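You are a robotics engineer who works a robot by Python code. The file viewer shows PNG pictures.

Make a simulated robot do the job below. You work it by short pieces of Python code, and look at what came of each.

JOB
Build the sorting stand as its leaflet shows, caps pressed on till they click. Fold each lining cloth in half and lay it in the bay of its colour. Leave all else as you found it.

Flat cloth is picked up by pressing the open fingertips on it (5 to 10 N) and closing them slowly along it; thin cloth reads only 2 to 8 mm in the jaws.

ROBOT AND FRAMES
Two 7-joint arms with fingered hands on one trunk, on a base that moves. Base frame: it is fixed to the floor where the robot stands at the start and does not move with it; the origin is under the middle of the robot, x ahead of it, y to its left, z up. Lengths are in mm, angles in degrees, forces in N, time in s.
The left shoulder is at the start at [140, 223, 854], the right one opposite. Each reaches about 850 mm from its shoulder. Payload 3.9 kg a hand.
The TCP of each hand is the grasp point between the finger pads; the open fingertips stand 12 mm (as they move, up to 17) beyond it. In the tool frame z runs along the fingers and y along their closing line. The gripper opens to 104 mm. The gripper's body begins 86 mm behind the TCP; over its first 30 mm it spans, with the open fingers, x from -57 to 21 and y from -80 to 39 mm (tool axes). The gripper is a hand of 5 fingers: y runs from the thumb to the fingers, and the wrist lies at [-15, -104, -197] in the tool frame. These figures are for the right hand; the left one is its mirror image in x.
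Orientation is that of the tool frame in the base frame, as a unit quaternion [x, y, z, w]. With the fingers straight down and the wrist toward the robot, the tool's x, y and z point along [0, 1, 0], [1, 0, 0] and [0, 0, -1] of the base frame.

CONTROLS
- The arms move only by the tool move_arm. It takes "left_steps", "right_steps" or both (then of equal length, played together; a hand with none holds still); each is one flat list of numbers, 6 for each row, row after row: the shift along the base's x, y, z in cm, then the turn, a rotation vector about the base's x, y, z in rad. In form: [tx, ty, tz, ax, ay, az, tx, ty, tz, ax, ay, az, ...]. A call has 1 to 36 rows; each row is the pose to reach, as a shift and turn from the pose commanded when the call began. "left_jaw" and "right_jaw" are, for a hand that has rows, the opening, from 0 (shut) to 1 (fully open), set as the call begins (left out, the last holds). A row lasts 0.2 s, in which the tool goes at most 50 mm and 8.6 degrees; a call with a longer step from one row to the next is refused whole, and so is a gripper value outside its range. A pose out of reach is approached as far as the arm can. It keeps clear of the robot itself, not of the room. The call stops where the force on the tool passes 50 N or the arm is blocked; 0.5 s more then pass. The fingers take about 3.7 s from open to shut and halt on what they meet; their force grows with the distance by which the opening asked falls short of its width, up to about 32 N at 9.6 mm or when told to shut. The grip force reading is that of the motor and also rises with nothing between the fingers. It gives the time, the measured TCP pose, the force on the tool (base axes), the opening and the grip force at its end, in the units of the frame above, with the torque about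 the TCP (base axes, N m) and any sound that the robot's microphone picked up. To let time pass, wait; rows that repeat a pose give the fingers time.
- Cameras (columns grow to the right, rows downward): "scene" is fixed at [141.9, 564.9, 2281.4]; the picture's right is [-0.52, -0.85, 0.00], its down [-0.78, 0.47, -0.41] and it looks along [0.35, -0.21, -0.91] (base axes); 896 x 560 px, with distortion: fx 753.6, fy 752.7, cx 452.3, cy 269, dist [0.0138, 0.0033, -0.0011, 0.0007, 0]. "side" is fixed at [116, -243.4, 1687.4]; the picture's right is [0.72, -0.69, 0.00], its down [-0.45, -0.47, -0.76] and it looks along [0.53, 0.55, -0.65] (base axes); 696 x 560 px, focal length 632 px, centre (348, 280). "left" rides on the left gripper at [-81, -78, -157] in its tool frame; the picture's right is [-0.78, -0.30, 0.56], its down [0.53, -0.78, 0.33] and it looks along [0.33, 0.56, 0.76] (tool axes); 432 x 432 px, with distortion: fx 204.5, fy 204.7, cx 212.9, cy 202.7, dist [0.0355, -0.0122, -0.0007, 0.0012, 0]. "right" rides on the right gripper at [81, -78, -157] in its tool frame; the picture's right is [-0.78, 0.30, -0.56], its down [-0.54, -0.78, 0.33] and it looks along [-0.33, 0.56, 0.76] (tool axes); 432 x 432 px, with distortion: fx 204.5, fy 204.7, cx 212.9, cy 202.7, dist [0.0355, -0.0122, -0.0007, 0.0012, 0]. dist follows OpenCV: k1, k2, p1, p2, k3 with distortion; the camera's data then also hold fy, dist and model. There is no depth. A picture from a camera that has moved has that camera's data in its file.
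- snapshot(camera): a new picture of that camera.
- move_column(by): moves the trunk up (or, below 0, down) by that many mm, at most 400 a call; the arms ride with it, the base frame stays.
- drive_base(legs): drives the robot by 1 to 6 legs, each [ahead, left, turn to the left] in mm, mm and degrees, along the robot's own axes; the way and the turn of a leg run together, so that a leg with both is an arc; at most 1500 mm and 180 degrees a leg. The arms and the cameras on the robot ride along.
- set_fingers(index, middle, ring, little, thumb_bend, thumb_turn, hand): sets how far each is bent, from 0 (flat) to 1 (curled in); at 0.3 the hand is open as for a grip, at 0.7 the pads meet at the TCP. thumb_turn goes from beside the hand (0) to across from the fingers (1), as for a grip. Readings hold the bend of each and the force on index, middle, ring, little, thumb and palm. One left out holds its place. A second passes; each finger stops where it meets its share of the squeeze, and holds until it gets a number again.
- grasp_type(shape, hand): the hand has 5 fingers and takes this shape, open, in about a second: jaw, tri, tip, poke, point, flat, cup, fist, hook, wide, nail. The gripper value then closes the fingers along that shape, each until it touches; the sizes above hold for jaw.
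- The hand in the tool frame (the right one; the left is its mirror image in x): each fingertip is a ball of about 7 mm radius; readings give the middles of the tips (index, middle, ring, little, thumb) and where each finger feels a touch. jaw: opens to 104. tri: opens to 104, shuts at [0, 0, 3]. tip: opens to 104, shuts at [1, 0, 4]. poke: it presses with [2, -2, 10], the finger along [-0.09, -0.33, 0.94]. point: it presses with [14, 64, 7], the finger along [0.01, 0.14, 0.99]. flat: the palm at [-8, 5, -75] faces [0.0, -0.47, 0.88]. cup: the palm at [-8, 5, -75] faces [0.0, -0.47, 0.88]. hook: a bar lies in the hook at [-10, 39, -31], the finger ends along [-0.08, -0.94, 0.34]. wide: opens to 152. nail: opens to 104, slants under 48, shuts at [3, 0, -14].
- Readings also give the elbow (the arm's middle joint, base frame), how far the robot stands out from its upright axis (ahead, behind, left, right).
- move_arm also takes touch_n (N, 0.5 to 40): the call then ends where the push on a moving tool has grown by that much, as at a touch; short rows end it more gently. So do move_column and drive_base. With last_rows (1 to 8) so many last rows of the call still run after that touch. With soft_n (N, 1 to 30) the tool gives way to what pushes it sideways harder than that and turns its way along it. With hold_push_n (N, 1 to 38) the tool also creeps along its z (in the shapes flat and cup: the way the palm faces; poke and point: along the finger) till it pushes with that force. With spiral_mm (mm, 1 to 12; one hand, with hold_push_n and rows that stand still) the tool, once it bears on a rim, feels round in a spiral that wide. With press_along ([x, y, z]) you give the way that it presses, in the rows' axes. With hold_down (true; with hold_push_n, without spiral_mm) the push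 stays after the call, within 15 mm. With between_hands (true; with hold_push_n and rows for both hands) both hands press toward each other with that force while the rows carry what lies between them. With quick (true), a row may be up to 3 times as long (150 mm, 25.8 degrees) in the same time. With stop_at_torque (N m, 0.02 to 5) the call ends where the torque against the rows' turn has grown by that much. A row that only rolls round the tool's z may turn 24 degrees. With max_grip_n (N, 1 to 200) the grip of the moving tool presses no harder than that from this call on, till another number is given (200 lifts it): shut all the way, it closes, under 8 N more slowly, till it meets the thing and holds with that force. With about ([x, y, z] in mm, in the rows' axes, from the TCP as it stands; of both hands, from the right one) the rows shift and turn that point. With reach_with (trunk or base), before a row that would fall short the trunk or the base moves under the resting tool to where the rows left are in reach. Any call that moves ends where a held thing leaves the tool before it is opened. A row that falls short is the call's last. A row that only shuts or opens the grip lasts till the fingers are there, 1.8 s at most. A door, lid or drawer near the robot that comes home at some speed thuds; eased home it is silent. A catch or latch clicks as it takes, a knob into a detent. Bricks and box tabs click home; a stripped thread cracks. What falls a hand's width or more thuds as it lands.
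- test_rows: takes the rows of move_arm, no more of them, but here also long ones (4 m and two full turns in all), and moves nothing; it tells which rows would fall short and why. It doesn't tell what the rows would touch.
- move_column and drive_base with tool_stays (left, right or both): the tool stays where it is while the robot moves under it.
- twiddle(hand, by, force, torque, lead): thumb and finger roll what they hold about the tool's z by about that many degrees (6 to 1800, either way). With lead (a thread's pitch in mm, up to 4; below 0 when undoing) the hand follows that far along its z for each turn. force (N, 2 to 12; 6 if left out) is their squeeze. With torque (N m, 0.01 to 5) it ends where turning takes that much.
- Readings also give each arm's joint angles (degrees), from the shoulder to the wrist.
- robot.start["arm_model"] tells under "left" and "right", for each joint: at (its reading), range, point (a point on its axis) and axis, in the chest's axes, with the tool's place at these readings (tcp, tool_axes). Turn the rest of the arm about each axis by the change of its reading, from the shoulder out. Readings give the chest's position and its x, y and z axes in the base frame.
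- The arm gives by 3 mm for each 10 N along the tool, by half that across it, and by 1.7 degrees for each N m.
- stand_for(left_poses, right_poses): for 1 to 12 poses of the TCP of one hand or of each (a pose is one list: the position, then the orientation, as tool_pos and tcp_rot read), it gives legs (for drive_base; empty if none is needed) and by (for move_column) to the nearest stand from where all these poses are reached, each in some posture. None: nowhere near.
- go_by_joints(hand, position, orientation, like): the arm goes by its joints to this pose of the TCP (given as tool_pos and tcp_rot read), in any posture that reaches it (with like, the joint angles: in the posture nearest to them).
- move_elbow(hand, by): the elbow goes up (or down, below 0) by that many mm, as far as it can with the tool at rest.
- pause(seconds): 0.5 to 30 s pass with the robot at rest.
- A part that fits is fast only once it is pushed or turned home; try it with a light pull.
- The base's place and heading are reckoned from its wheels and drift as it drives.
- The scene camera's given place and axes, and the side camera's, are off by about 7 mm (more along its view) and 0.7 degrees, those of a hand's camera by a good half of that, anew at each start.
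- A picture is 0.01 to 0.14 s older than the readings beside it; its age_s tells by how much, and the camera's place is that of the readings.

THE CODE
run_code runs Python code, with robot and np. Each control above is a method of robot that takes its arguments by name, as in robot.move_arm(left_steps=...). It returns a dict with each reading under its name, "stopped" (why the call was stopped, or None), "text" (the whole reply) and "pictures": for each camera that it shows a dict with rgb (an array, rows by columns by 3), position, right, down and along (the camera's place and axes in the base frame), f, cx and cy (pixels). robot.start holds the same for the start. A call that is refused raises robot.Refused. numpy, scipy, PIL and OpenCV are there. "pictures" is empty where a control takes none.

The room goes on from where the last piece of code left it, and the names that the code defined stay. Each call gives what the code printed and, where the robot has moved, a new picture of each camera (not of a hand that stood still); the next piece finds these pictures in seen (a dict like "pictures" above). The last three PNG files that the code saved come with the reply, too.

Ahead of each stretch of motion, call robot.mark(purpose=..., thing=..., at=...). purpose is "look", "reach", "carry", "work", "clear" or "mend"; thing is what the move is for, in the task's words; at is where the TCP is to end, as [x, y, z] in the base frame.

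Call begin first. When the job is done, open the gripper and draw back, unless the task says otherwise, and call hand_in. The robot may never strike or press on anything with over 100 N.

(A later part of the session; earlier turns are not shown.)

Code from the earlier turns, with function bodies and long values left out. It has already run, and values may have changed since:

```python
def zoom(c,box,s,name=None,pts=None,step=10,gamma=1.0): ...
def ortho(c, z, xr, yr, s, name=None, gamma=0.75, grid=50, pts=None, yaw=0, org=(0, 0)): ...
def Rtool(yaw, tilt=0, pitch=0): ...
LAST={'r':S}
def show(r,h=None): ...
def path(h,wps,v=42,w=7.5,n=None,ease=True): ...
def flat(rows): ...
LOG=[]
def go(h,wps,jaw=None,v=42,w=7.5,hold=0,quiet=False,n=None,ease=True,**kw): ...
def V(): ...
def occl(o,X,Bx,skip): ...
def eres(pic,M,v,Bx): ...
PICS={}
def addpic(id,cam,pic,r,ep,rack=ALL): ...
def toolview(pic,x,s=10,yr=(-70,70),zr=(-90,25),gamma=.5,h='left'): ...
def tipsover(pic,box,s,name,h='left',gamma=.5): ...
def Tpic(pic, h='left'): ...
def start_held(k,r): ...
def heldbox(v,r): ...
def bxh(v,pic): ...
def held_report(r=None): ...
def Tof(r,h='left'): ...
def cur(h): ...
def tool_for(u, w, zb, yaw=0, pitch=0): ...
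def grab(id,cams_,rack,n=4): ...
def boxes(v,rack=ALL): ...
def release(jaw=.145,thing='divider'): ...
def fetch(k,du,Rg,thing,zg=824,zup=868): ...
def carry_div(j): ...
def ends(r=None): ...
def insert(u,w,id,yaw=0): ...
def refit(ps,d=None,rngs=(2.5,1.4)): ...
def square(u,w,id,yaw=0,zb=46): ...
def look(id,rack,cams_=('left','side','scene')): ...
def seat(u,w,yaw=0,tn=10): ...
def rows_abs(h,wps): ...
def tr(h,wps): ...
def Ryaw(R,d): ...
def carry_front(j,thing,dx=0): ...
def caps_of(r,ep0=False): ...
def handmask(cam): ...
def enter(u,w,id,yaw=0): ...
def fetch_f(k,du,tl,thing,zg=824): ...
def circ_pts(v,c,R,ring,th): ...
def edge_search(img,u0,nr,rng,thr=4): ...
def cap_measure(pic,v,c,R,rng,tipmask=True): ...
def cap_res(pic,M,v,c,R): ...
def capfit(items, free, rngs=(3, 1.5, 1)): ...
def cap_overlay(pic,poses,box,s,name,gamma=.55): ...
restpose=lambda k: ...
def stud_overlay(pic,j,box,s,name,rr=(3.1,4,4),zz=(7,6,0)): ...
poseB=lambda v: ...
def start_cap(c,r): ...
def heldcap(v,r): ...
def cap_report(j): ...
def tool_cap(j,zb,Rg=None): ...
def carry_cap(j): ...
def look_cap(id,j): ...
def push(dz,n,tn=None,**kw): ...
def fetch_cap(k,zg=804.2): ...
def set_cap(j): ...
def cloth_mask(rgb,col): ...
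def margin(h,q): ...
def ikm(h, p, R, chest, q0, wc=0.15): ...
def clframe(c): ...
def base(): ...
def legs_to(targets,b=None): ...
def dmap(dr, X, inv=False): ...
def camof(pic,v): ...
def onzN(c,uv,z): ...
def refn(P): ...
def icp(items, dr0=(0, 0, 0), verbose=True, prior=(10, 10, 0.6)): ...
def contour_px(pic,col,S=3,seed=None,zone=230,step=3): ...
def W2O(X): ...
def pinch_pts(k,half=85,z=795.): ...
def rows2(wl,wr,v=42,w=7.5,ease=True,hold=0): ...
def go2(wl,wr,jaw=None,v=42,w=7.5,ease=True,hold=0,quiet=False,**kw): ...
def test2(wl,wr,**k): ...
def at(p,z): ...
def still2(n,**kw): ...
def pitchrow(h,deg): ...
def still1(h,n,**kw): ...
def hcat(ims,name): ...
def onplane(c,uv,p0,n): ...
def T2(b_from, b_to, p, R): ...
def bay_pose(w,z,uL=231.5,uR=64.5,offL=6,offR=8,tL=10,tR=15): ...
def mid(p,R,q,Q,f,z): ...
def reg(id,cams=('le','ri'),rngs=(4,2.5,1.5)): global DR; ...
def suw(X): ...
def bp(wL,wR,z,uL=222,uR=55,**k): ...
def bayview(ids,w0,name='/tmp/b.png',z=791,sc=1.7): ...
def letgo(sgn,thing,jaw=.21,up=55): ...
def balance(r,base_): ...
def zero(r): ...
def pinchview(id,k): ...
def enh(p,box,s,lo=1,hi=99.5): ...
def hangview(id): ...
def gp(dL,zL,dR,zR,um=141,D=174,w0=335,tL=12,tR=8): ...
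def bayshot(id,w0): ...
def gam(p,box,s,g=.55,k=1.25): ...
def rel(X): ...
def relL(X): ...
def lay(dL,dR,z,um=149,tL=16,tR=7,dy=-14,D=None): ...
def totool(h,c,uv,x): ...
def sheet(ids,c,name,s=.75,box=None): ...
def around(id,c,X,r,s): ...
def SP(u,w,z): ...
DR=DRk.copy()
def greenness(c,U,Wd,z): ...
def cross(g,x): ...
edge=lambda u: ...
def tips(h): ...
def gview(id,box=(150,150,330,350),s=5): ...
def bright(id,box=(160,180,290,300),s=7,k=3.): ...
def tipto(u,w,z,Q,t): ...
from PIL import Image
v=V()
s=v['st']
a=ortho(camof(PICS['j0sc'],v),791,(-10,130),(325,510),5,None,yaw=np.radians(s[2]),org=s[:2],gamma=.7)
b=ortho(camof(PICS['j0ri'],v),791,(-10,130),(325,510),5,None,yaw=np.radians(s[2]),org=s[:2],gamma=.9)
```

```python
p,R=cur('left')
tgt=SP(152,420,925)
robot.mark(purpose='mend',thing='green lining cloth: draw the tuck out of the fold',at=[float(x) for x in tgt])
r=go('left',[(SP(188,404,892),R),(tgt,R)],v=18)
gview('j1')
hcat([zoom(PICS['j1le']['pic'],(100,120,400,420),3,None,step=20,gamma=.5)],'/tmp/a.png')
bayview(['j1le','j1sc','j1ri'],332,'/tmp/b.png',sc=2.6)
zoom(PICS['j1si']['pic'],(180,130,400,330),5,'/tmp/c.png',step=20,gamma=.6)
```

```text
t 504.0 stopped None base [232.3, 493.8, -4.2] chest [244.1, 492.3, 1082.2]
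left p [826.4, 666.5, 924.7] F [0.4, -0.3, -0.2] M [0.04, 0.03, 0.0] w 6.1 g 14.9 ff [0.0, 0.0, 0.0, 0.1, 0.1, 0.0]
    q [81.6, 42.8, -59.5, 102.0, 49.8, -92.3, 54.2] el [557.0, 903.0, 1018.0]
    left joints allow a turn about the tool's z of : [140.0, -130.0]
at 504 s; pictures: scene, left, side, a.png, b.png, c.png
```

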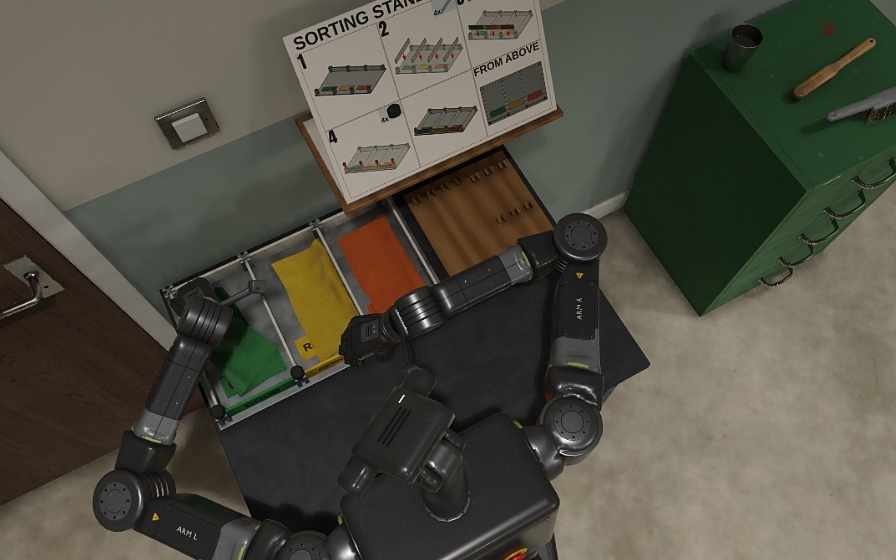

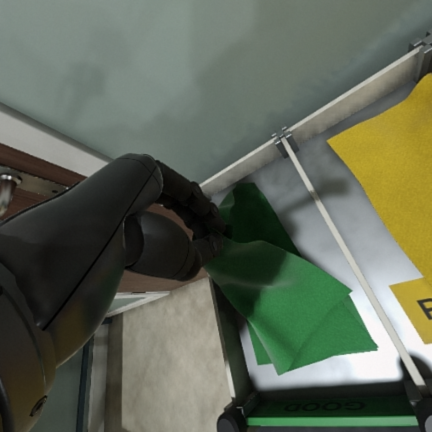

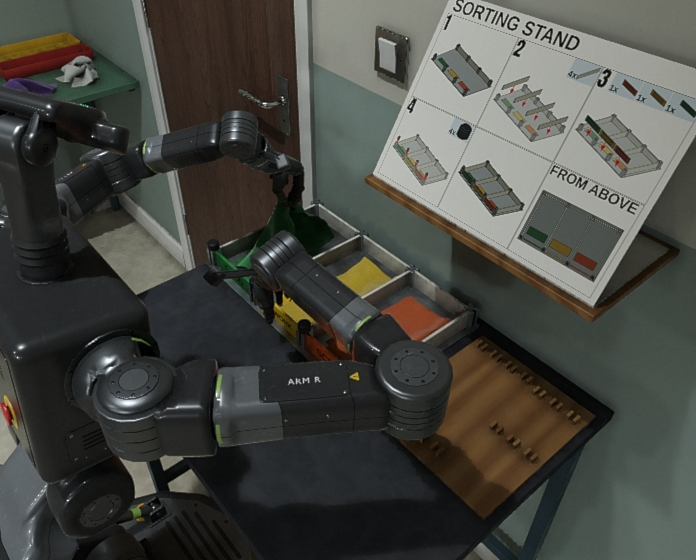

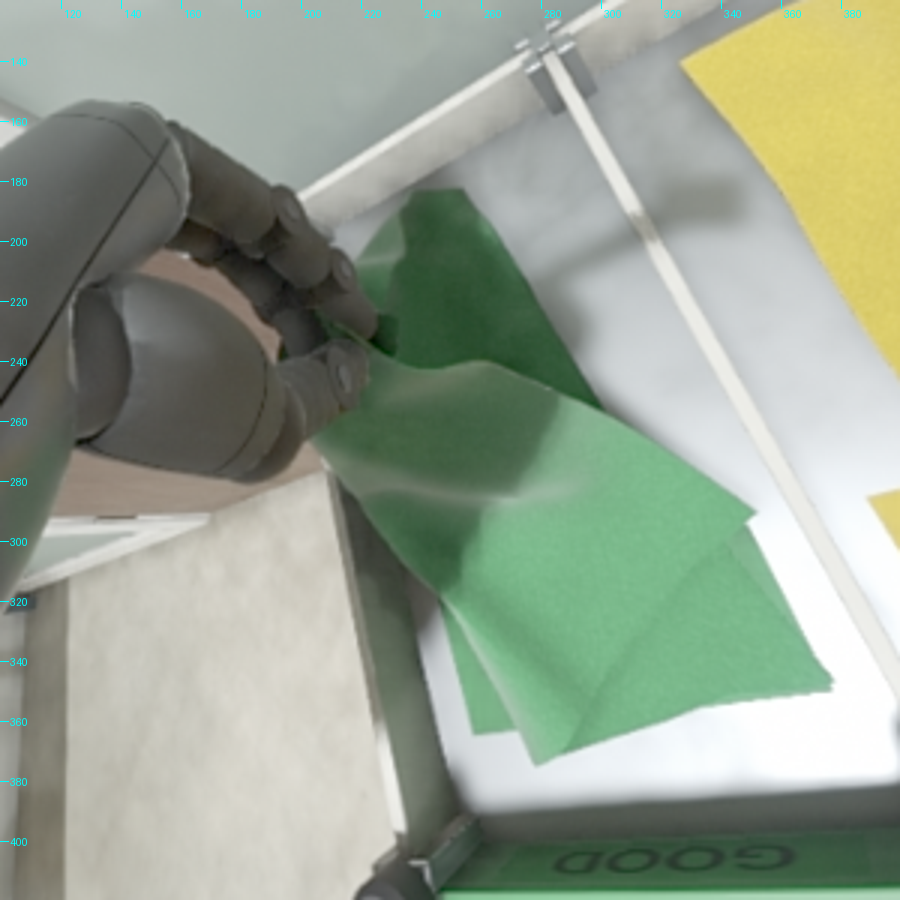

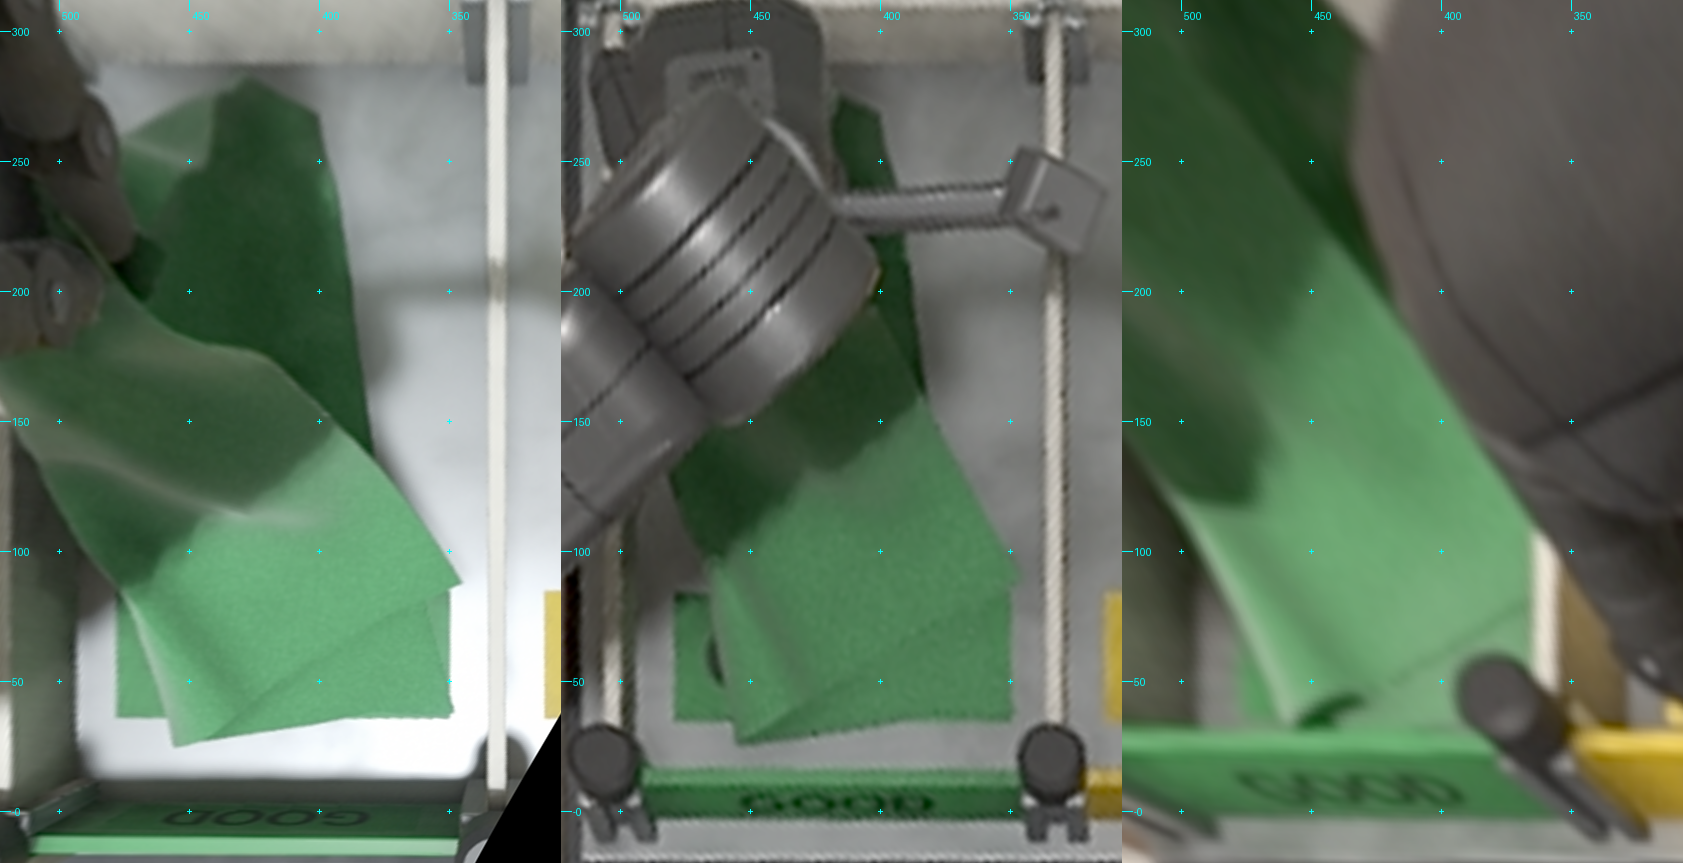

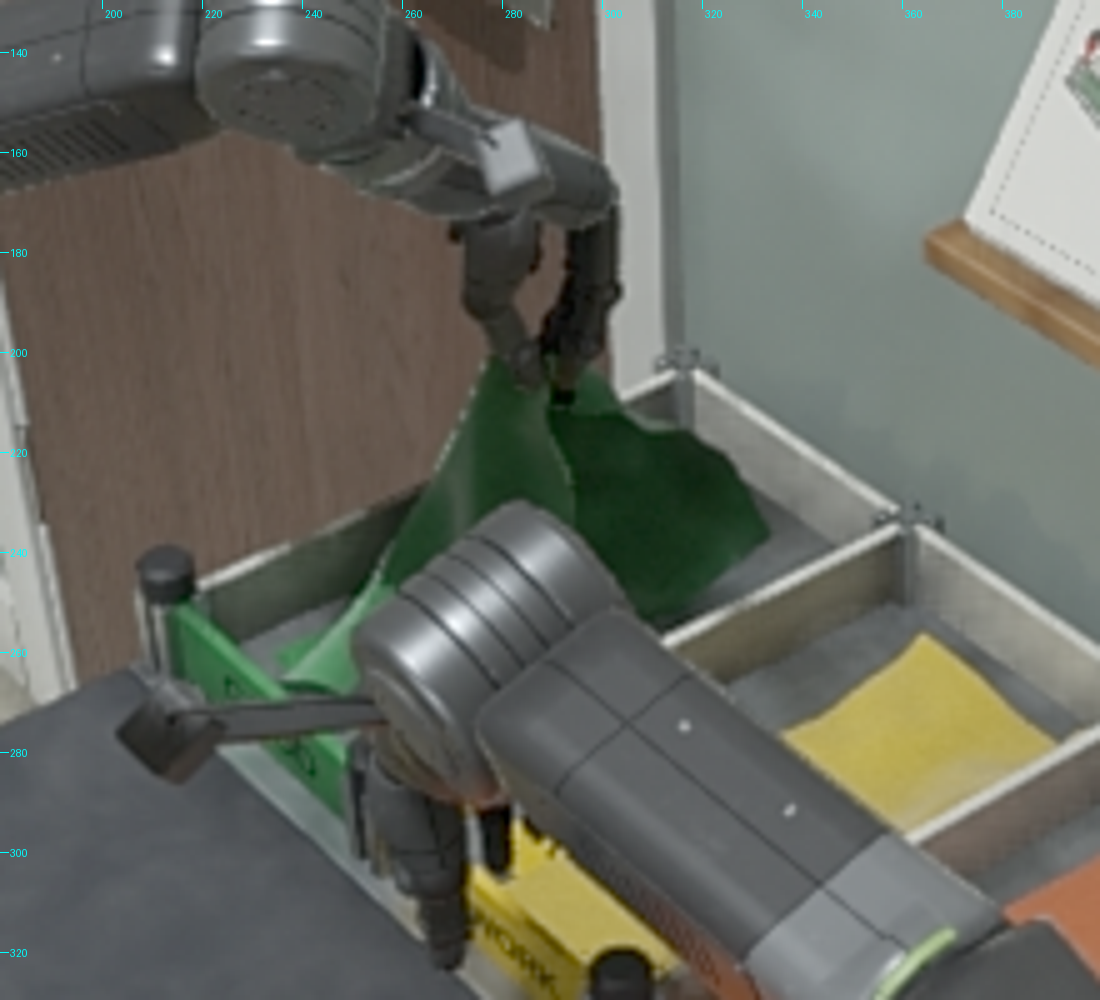

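```python
r=LAST['r']; print(r['right_joint angles'], r['right_elbow'], r['right_width'])
ya=V()['st'][2]-DR[2]; print(ya)
for yw,tl in [(88,0),(80,0),(70,0),(88,-10),(88,10),(75,-10)]:
    Q=Rtool(ya+yw,tl)
    wps=[(SP(120,270,895),Rtool(ya+(65+yw)/2,tl/2)),(SP(245,385,865),Q),(SP(250,410,798),Q)]
    rows=path('right',wps,42)
    t=robot.test_rows(right_steps=flat(rows))
    print(yw,tl,len(rows),Q.apply([0,0,1]).round(2),t['text'][:300])
```

```text
[97.0, 38.1, -87.1, 128.6, 73.8, -59.0, 30.1] [521.0, 61.0, 1076.0] 25.8
-4.192722475761447
88 0 13 [ 0.  0. -1.] right hand would fall short: row 9, 10, 11, 12, 13 (row 9: the arm is stretched; short by 34.0 mm and 2.0 degrees; no clear posture reaches the last pose from here; it does with the base 71.0 mm ahead and 71.0 to the left and the trunk moved by -150.0; with reach_with the robot looks for a place fro
80 0 13 [ 0.  0. -1.] right hand would fall short: row 9, 10, 11, 12, 13 (row 9: the arm is stretched; short by 23.0 mm and 1.0 degrees; no clear posture reaches the last pose from here; it does with the base 71.0 mm ahead and 71.0 to the left and the trunk moved by -150.0; with reach_with the robot looks for a place fro
70 0 13 [ 0.  0. -1.] right hand would fall short: row 9, 10, 11, 12, 13 (row 9: the arm is stretched; short by 9.0 mm and 0.0 degrees; no clear posture reaches the last pose from here; it does with the base 71.0 mm ahead and 71.0 to the left and the trunk moved by -150.0; with reach_with the robot looks for a place from
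88 -10 13 [ 0.17 -0.02 -0.98] right hand would fall short: row 9, 10, 11, 12, 13 (row 9: the arm is stretched; short by 8.0 mm and 1.0 degrees; no clear posture reaches the last pose from here; it does with the base 71.0 mm ahead and 71.0 to the left and the trunk moved by -150.0; with reach_with the robot looks for a place from
88 10 13 [-0.17  0.02 -0.98] right hand would fall short: row 8, 9, 10, 11, 12, 13 (row 8: the arm is stretched; short by 15.0 mm and 1.0 degrees; no clear posture reaches the last pose from here; it does with the base 200.0 mm ahead and 0.0 to the left; with reach_with the robot looks for a place from which the rows are in rea
75 -10 13 [ 0.16 -0.06 -0.98] right hand would fall short: row 10, 11, 12, 13 (row 10: joint 2 at its end (1 is at the shoulder); short by 19.0 mm and 1.0 degrees; the last pose is in reach with the trunk moved by -150.0 mm; with reach_with the robot looks for a place from which the rows are in reach)
right fingertips at the las
at 504 s; pictures: scene, side
```

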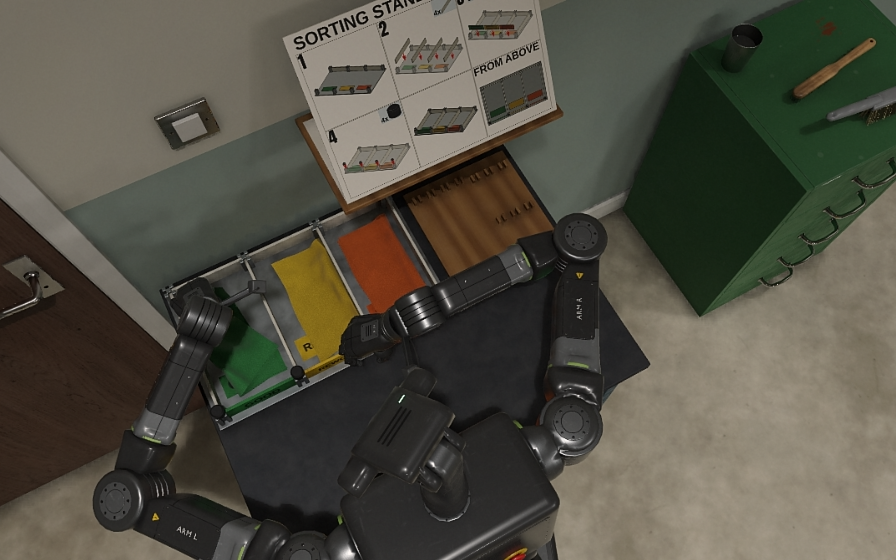

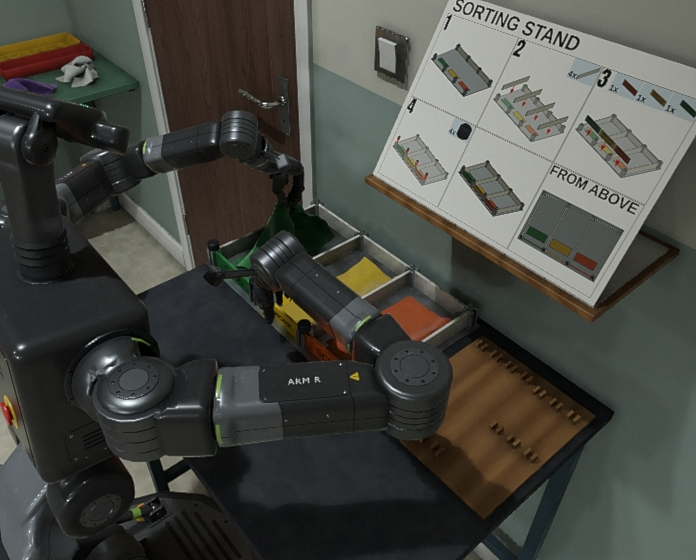

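```python
def chestnow():
    r=LAST['r']; return np.array(r['chest position']),np.array(r['chest axes']).T
def armcaps(h,p,R,pts):
    sg=1 if h=='right' else -1
    T=lambda v:p+R.apply([sg*v[0],v[1],v[2]])
    wr=T([-15,-104,-197])
    return {'fing':(T([-5,10,-5]),T([-10,25,-85]),22),'thumb':(T([0,-10,-5]),T([0,-40,-85]),18),
            'palm':(T([-18,10,-105]),T([-16,-70,-150]),42),'wrist':(T([-16,-70,-150]),wr,45),
            'cam':(T([81,-78,-160]),T([88,-92,-178]),25),'brk':(T([85,-88,-172]),T([10,-85,-170]),12),
            'fore':(wr,pts[3],52),'upper':(pts[3],pts[1],58)}
def segd(a,b,c,d):
    t=np.linspace(0,1,25); A=a+np.outer(t,b-a); B=c+np.outer(t,d-c)
    return np.linalg.norm(A[:,None]-B[None],axis=2).min()
def clear(CL,CR):
    return min((segd(a[0],a[1],b[0],b[1])-a[2]-b[2],i,j) for i,a in CL.items() for j,b in CR.items())
def shelfclear(C):
    lo=np.array([742,-45,1123]);hi=np.array([1010,389,1600]); out=[]
    for k,a in C.items():
        A=a[0]+np.outer(np.linspace(0,1,25),a[1]-a[0]); out.append((np.linalg.norm(np.maximum(0,np.maximum(lo-A,A-hi)),axis=1).min()-a[2],k))
    return min(out)
ch=chestnow(); r=LAST['r']
qL=np.array(r['left_joint angles']); qR=np.array(r['right_joint angles'])
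pL,RL=cur('left'); _,e,ptsL=ikm('left',pL,RL,ch,qL,0); CL=armcaps('left',pL,RL,ptsL); print(e,ptsL[3],ptsL[5])
for yw in (45,55,65,75,88):
  for tl in (0,-10,-20):
    for pt in (0,-10):
        Q=Rtool(ya+yw,tl,pt); o=[]
        for P in (SP(250,410,798),SP(259,375,798)):
            q,e,pts=ikm('right',P,Q,ch,qR,.15); C=armcaps('right',P,Q,pts); c=clear(CL,C); sc=shelfclear(C)
            o.append('e%.0f q2 %.0f q4 %.0f clr %.0f %s/%s sh %.0f'%(e,q[1],q[3],c[0],c[1],c[2],sc[0]))
        print(yw,tl,pt,' | '.join(o))
```

```text
1.7643570276482168e-06 [ 557.18  901.92 1017.13] [ 723.55  671.96 1123.28]
45 0 0 e30 q2 -22 q4 18 clr -36 thumb/cam sh 91 | e20 q2 -22 q4 13 clr -1 thumb/cam sh 81
45 0 -10 e8 q2 -22 q4 17 clr -13 thumb/cam sh 102 | e0 q2 -20 q4 14 clr 17 thumb/cam sh 91
45 -10 0 e27 q2 -22 q4 24 clr -21 thumb/brk sh 101 | e16 q2 -22 q4 18 clr -19 thumb/cam sh 91
45 -10 -10 e6 q2 -22 q4 22 clr -3 thumb/cam sh 111 | e0 q2 -17 q4 27 clr 10 thumb/cam sh 95
45 -20 0 e28 q2 -22 q4 29 clr -26 thumb/fore sh 114 | e14 q2 -22 q4 24 clr -10 thumb/cam sh 105
45 -20 -10 e6 q2 -22 q4 28 clr -14 fing/palm sh 123 | e0 q2 -17 q4 32 clr 16 thumb/cam sh 106
55 0 0 e34 q2 -22 q4 16 clr -18 thumb/cam sh 86 | e27 q2 -22 q4 10 clr 18 thumb/cam sh 77
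55 0 -10 e15 q2 -22 q4 13 clr 6 thumb/cam sh 96 | e8 q2 -22 q4 7 clr 39 thumb/cam sh 87
55 -10 0 e27 q2 -22 q4 21 clr -21 thumb/cam sh 96 | e17 q2 -22 q4 15 clr 3 thumb/cam sh 86
55 -10 -10 e7 q2 -22 q4 18 clr 7 thumb/cam sh 104 | e0 q2 -18 q4 19 clr 31 thumb/cam sh 90
55 -20 0 e22 q2 -22 q4 26 clr -13 fing/palm sh 109 | e10 q2 -22 q4 20 clr 5 thumb/cam sh 99
55 -20 -10 e1 q2 -22 q4 23 clr -4 fing/palm sh 116 | e0 q2 -14 q4 33 clr 27 fing/palm sh 98
65 0 0 e42 q2 -22 q4 14 clr 2 thumb/cam sh 82 | e35 q2 -22 q4 8 clr 38 thumb/cam sh 73
65 0 -10 e25 q2 -22 q4 10 clr 25 thumb/cam sh 90 | e20 q2 -20 q4 7 clr 60 thumb/cam sh 81
65 -10 0 e30 q2 -22 q4 18 clr -6 thumb/cam sh 90 | e21 q2 -22 q4 12 clr 25 thumb/cam sh 81
65 -10 -10 e13 q2 -22 q4 14 clr 23 fing/palm sh 97 | e5 q2 -22 q4 8 clr 49 fing/palm sh 89
65 -20 0 e20 q2 -22 q4 23 clr -4 fing/palm sh 103 | e8 q2 -22 q4 17 clr 25 fing/palm sh 93
65 -20 -10 e2 q2 -22 q4 19 clr 4 fing/palm sh 108 | e0 q2 -14 q4 28 clr 32 fing/palm sh 92
75 0 0 e51 q2 -22 q4 12 clr 21 thumb/cam sh 78 | e44 q2 -22 q4 7 clr 57 thumb/cam sh 69
75 0 -10 e38 q2 -22 q4 8 clr 45 thumb/cam sh 86 | e33 q2 -19 q4 7 clr 68 fing/palm sh 77
75 -10 0 e35 q2 -22 q4 15 clr 13 thumb/cam sh 86 | e27 q2 -22 q4 10 clr 46 fing/palm sh 76
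75 -10 -10 e22 q2 -22 q4 11 clr 28 fing/palm sh 92 | e16 q2 -21 q4 7 clr 51 fing/palm sh 83
75 -20 0 e20 q2 -22 q4 19 clr 2 fing/palm sh 97 | e11 q2 -22 q4 13 clr 28 fing/palm sh 87
75 -20 -10 e7 q2 -22 q4 14 clr 10 fing/palm sh 101 | e0 q2 -20 q4 12 clr 34 fing/palm sh 91
88 0 0 e64 q2 -22 q4 11 clr 46 thumb/cam sh 74 | e59 q2 -21 q4 7 clr 62 fing/palm sh 65
88 0 -10 e56 q2 -22 q4 7 clr 49 fing/palm sh 81 | e51 q2 -19 q4 7 clr 69 fing/palm sh 72
88 -10 0 e45 q2 -22 q4 13 clr 26 fing/palm sh 80 | e38 q2 -22 q4 7 clr 45 fing/palm sh 71
88 -10 -10 e38 q2 -22 q4 8 clr 31 fing/palm sh 86 | e33 q2 -19 q4 7 clr 52 fing/palm sh 77
88 -20 0 e26 q2 -22 q4 15 clr 8 fing/palm sh 90 | e19 q2 -22 q4 9 clr 29 fing/palm sh 80
88 -20 -10 e20 q2 -22 q4 10 clr 14 fing/palm sh 94 | e15 q2 -20 q4 7 clr 38 fing/palm sh 85
at 504 s; pictures: none, as the robot has not moved
```

```python
tp=np.array([14,64,0.])
def armcaps_pt(p,R,pts):
    C=armcaps('right',p,R,pts); T=lambda v:p+R.apply(v)
    C['idx']=(T([14,64,0]),T([10,45,-95]),12); C['fing']=(T([-25,15,-45]),T([-25,30,-85]),32); return C
for yw in (55,65,75,88):
  for tl in (0,-10):
    for pt in (0,10):
        Q=Rtool(ya+yw,tl,pt); o=[]
        for (u,w) in ((252,408),(261,373)):
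            P=tipto(u,w,797,Q,tp)
            q,e,pts=ikm('right',P,Q,ch,qR,.15); C=armcaps_pt(P,Q,pts); c=clear(CL,C); sc=shelfclear(C)
            o.append('e%.0f q2 %.0f q4 %.0f clr %.0f %s/%s sh %.0f'%(e,q[1],q[3],c[0],c[1],c[2],sc[0]))
        print(yw,tl,pt,' | '.join(o))
# any earlier reading with the shape point?
for r_ in LOG:
    t=r_.get('text','')
    if 'point' in t[:400]: print(t[:200])
```

```text
55 0 0 e0 q2 -16 q4 21 clr 45 thumb/cam sh 69 | e0 q2 -9 q4 28 clr 68 cam/cam sh 62
55 0 10 e18 q2 -22 q4 11 clr 18 thumb/cam sh 63 | e12 q2 -21 q4 7 clr 46 cam/cam sh 51
55 -10 0 e0 q2 -11 q4 36 clr 38 fing/palm sh 71 | e0 q2 -5 q4 42 clr 67 cam/fore sh 64
55 -10 10 e7 q2 -22 q4 18 clr 5 thumb/cam sh 74 | e0 q2 -20 q4 15 clr 34 cam/fore sh 59
65 0 0 e12 q2 -20 q4 7 clr 65 fing/palm sh 68 | e8 q2 -17 q4 7 clr 83 cam/cam sh 60
65 0 10 e29 q2 -22 q4 9 clr 40 thumb/cam sh 58 | e24 q2 -20 q4 7 clr 56 cam/cam sh 46
65 -10 0 e0 q2 -15 q4 23 clr 47 fing/palm sh 68 | e0 q2 -9 q4 30 clr 76 fing/idx sh 61
65 -10 10 e13 q2 -22 q4 14 clr 23 cam/fore sh 67 | e7 q2 -22 q4 8 clr 46 cam/fore sh 56
75 0 0 e29 q2 -19 q4 7 clr 70 fing/idx sh 63 | e26 q2 -16 q4 7 clr 94 fing/idx sh 57
75 0 10 e42 q2 -22 q4 7 clr 51 cam/fore sh 54 | e38 q2 -19 q4 7 clr 73 cam/cam sh 42
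75 -10 0 e10 q2 -21 q4 7 clr 54 fing/palm sh 68 | e6 q2 -18 q4 8 clr 80 fing/idx sh 59
75 -10 10 e22 q2 -22 q4 11 clr 35 cam/fore sh 61 | e17 q2 -21 q4 7 clr 59 cam/fore sh 49
88 0 0 e53 q2 -18 q4 7 clr 74 fing/idx sh 58 | e50 q2 -15 q4 7 clr 97 fing/idx sh 55
88 0 10 e61 q2 -21 q4 7 clr 58 cam/fore sh 49 | e57 q2 -18 q4 7 clr 84 cam/fore sh 39
88 -10 0 e32 q2 -19 q4 7 clr 60 fing/idx sh 61 | e29 q2 -16 q4 7 clr 85 fing/idx sh 56
88 -10 10 e38 q2 -22 q4 8 clr 46 cam/fore sh 56 | e34 q2 -19 q4 7 clr 73 cam/fore sh 43
at 504 s; pictures: none, as the robot has not moved
```

```python
robot.mark(purpose='mend',thing='green lining cloth: slide its bottom corner straight',at=[float(x) for x in SP(216,363,804)])
r=robot.grasp_type(shape='point',hand='right'); LOG.append(r); show(r,'right'); print(r['right_fingertips']); print([ (k,r[k]) for k in r if 'right' in k and 'bend' in k])
```

```text
t 505.8 stopped None base [232.3, 493.8, -4.2] chest [244.0, 492.2, 1082.2]
right p [599.1, 461.3, 890.2] F [0.0, 0.1, 0.1] M [0.0, 0.0, 0.02] w 0.0 g 0.0 ff [0.0, 0.0, 0.0, 0.0, 0.0, 0.0]
    q [97.0, 38.1, -87.1, 128.7, 73.7, -59.1, 30.1] el [521.0, 61.0, 1076.0]
[[14.3, 67.1, -1.6], [-9.9, -7.4, -53.9], [-25.1, -9.7, -58.5], [-38.2, -11.0, -60.6], [17.7, 34.1, -27.9]]
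[('right_bend', [0.26, 0.97, 0.97, 0.96, 0.99, 0.6])]
at 506 s; pictures: scene, right, side
```

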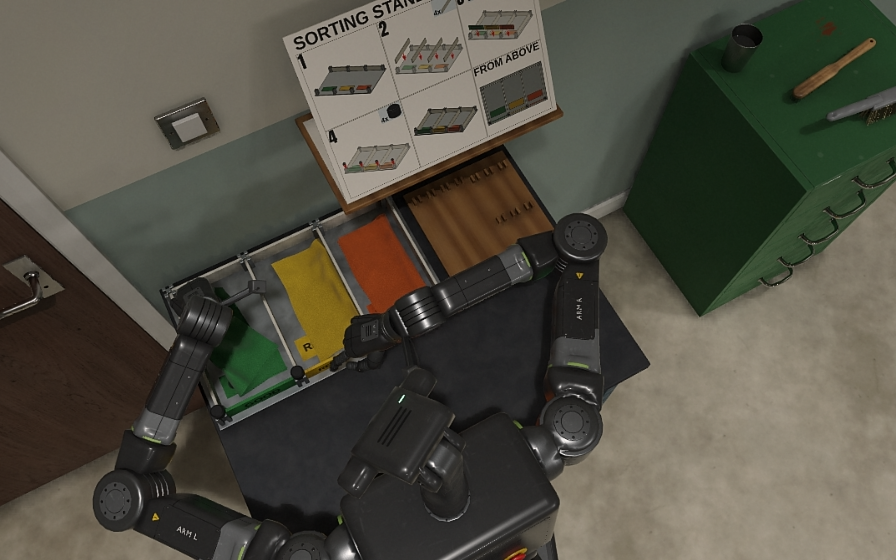

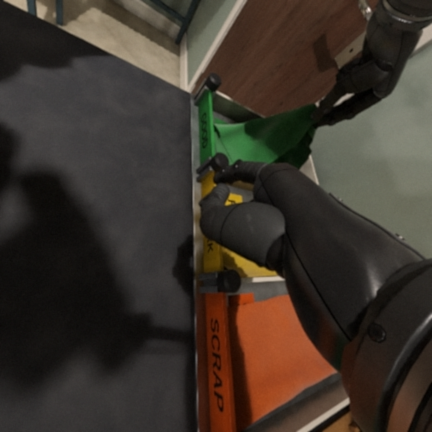

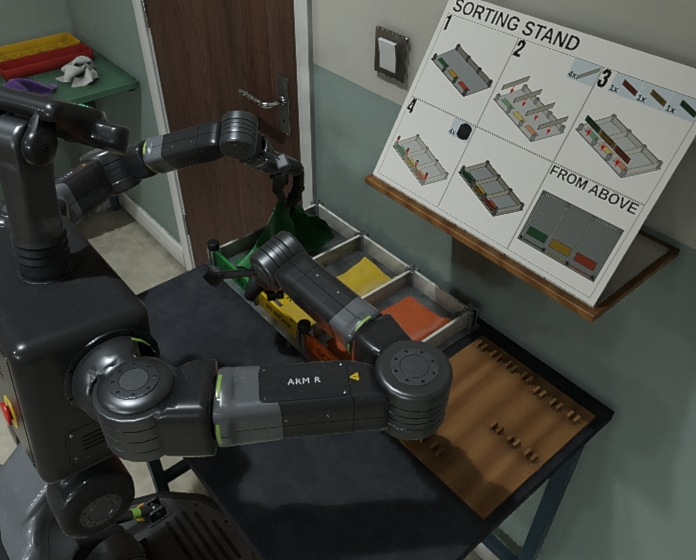

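```python
r=robot.set_fingers(index=.3,middle=.3,ring=.3,little=.96,thumb_bend=.1,thumb_turn=0.,hand='right'); LOG.append(r); show(r,'right'); print(r['right_fingertips'],r['right_bend'])
gview('j2')
zoom(PICS['j2si']['pic'],(200,230,340,370),7,'/tmp/c.png',step=20,gamma=.5)
zoom(PICS['j2ri']['pic'],(130,100,360,330),4,'/tmp/a.png',step=20,gamma=.5)
```

```text
t 507.1 stopped None base [232.3, 493.8, -4.2] chest [244.1, 492.2, 1082.2]
right p [599.2, 461.3, 890.2] F [0.1, 0.2, 0.0] M [0.0, 0.01, 0.03] w 85.1 g 0.0 ff [0.1, 0.1, 0.0, 0.1, 0.0, 0.0]
    q [97.0, 38.1, -87.1, 128.7, 73.8, -59.0, 30.1] el [521.0, 61.0, 1076.0]
    left_mean force : [0.29, -0.31, -0.23]
    right_mean force : [0.06, 0.14, 0.0]
[[5.8, 58.4, 3.0], [-9.7, -2.9, -36.5], [-26.3, -8.8, -42.3], [-36.5, -13.9, -61.0], [46.3, -33.6, -2.4]] [0.3, 0.87, 0.88, 0.96, 0.35, 0.7]
at 507 s; pictures: scene, right, side, c.png, a.png
```

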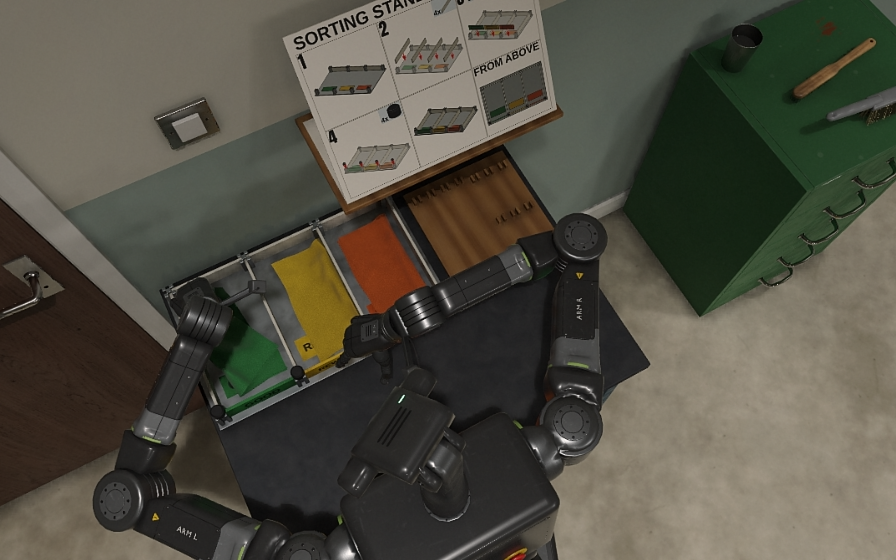

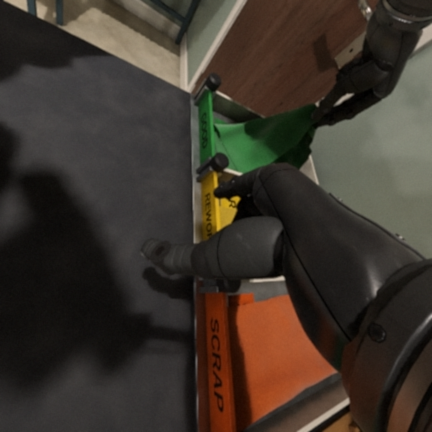

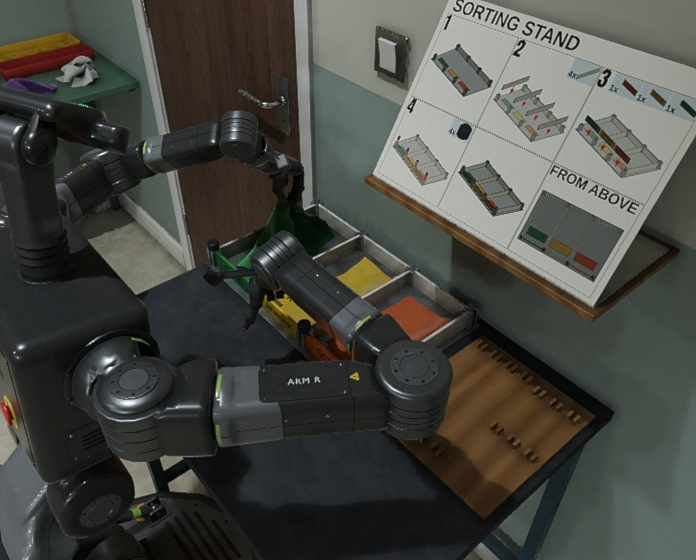

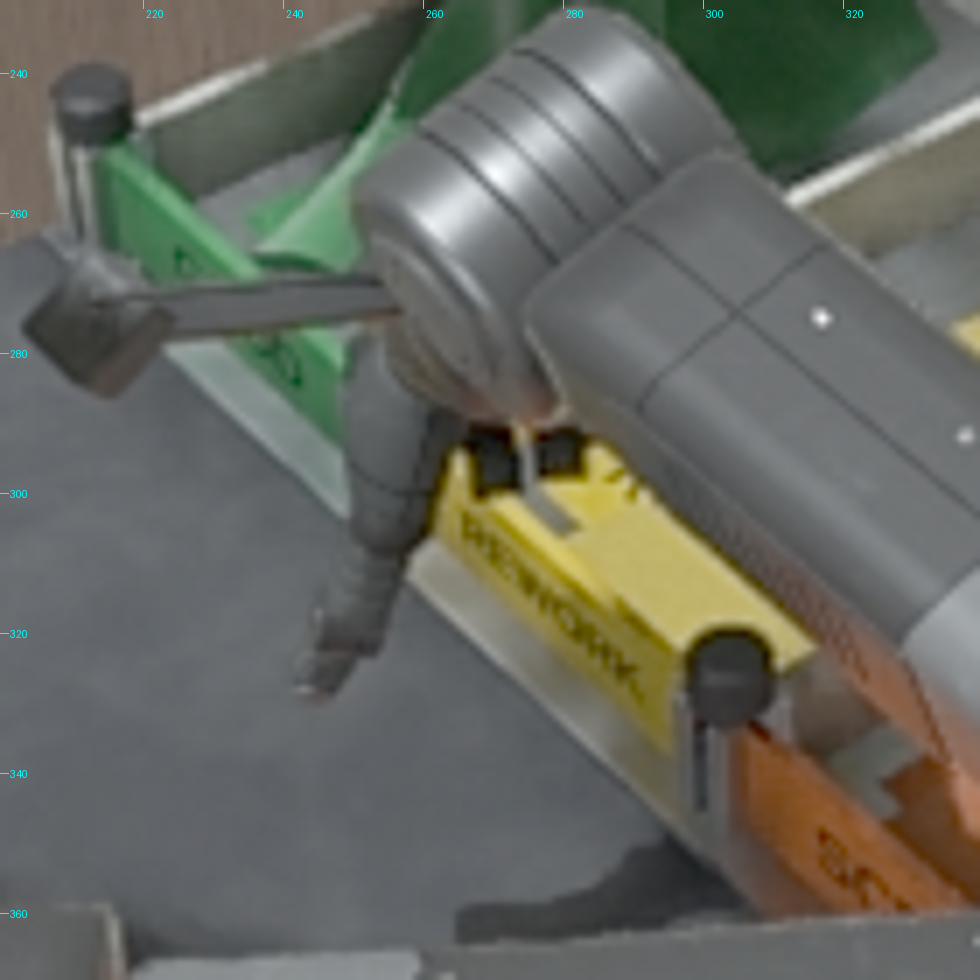

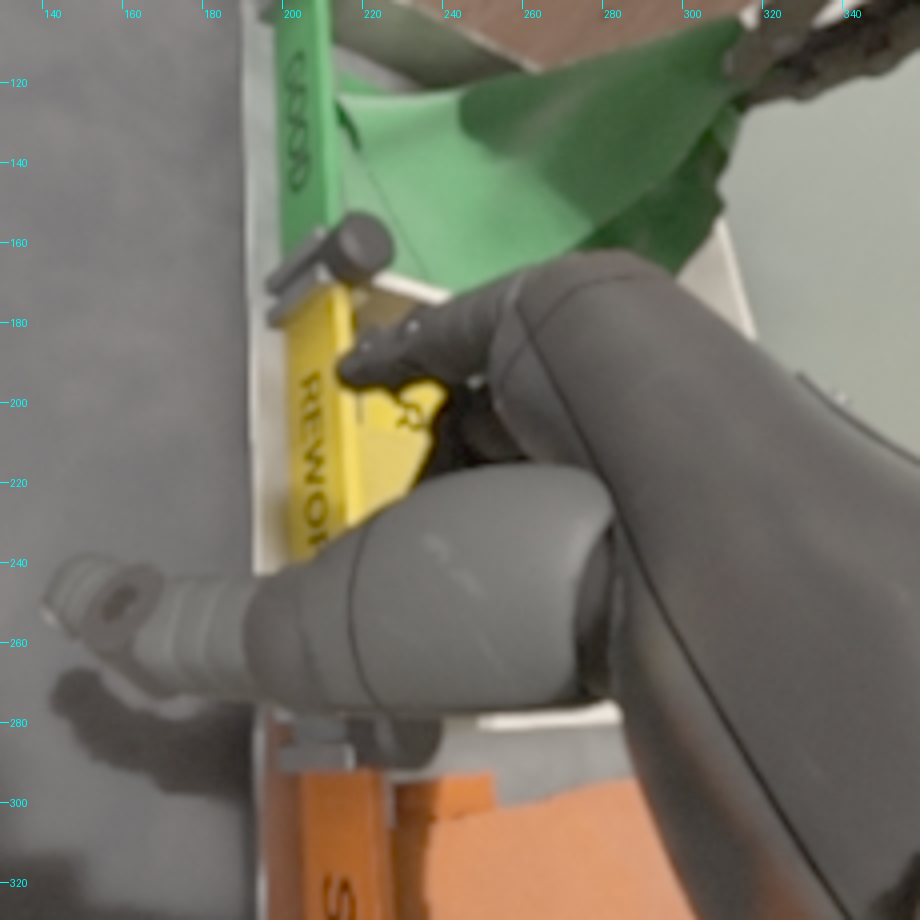

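```python
tI=np.array([5.8,58.4,3.0]); Q=Rtool(ya+55,-8,0)
P1=tipto(205,330,885,Q,tI)
print(suw(dmap(DR,P1)))
r=go('right',[(P1,Q)],v=28)
print(r['right_fingertips'],r['right_bend']); print(tips('right'))
```

```text
[175.87 279.11 888.78]
t 510.1 stopped None base [232.3, 493.8, -4.2] chest [244.3, 492.9, 1083.5]
right p [840.4, 524.9, 888.4] F [-0.1, 0.2, -0.1] M [-0.01, -0.01, 0.0] w 143.7 g 0.0 ff [0.1, 0.0, 0.0, 0.0, 0.0, 0.0]
    q [97.6, 10.4, -88.3, 73.1, 75.9, -56.1, 9.5] el [587.0, 204.0, 1080.0]
    right joints allow a turn about the tool's z of : [90.0, -60.0]
[[5.8, 58.4, 3.0], [-10.8, 42.3, -1.8], [-27.4, 33.2, -6.8], [-35.2, -13.2, -60.9], [95.7, -58.9, -56.9]] [0.3, 0.45, 0.54, 0.96, 0.11, 0.26]
[[205.68 330.46 884.53]
 [209.23 308.2  891.58]
 [216.81 291.66 898.81]
 [190.27 253.72 953.55]
 [ 58.52 291.26 931.83]]
at 510 s; pictures: scene, right, side
```

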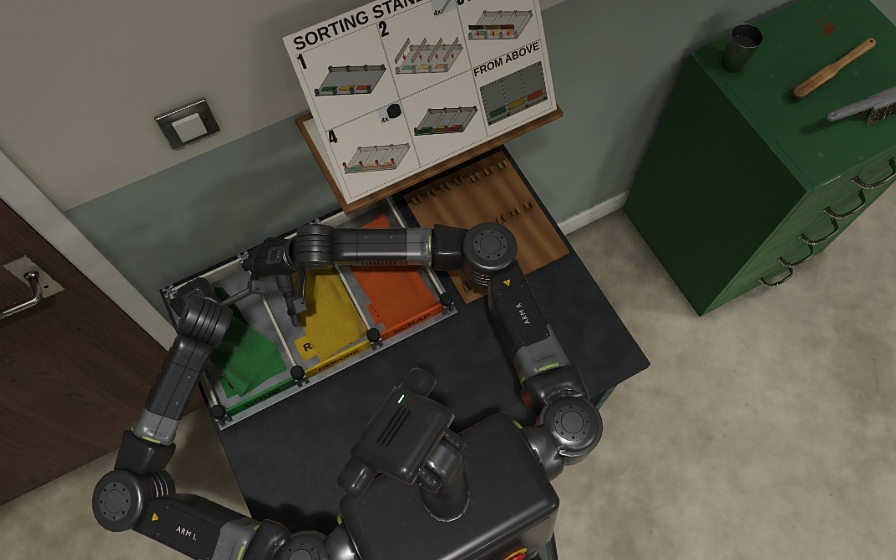

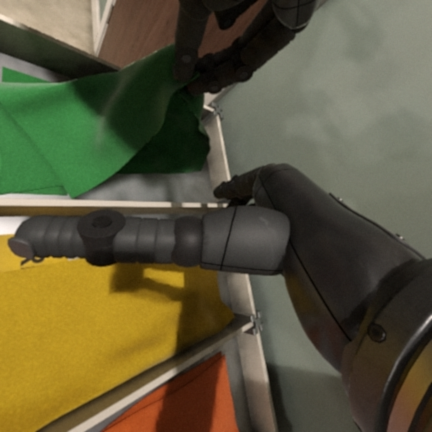

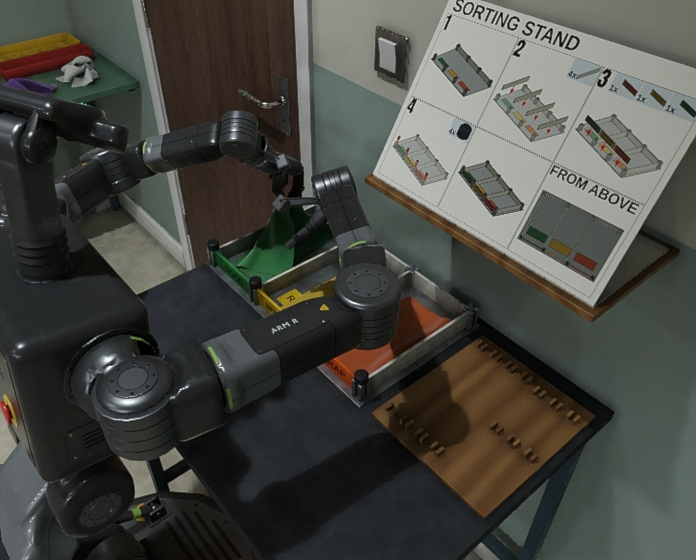

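```python
gview('j3')
print(reg('j3'))
pl=PICS['j3ri']['pic']; b=dict(pl); b['rgb']=np.clip(np.asarray(pl['rgb']).astype(float)*2.2,0,255).astype(np.uint8)
A=zoom(b,(110,50,250,220),6,None,step=10,gamma=.7)
B=bright('j3',(195,160,335,300),6,2.2)
hcat([A,B],'/tmp/a.png')
bayview(['j3le','j3sc','j3ri'],332,'/tmp/b.png',sc=2.6)
print(tips('right'), robot.start.keys() if False else '')
```

```text
j3le 423 med|e| 0.19; j3ri 383 med|e| 0.23; 
dr_j3 [-0.21  1.94  0.37] +- [0.42 0.4  0.06]
n_j3le [-0.12  0.28 -0.12  0.05  0.01 -0.06] +- [0.3  0.33 0.24 0.05 0.05 0.05]
n_j3ri [ 0.1   0.22  0.28 -0.02  0.04 -0.02] +- [0.3  0.32 0.29 0.05 0.05 0.05]
[-0.21  1.94  0.37]
[[206.03 330.48 884.53]
 [209.62 308.22 891.58]
 [217.23 291.69 898.81]
 [190.75 253.71 953.55]
 [ 58.94 291.03 931.83]]
at 510 s; pictures: a.png, b.png
```

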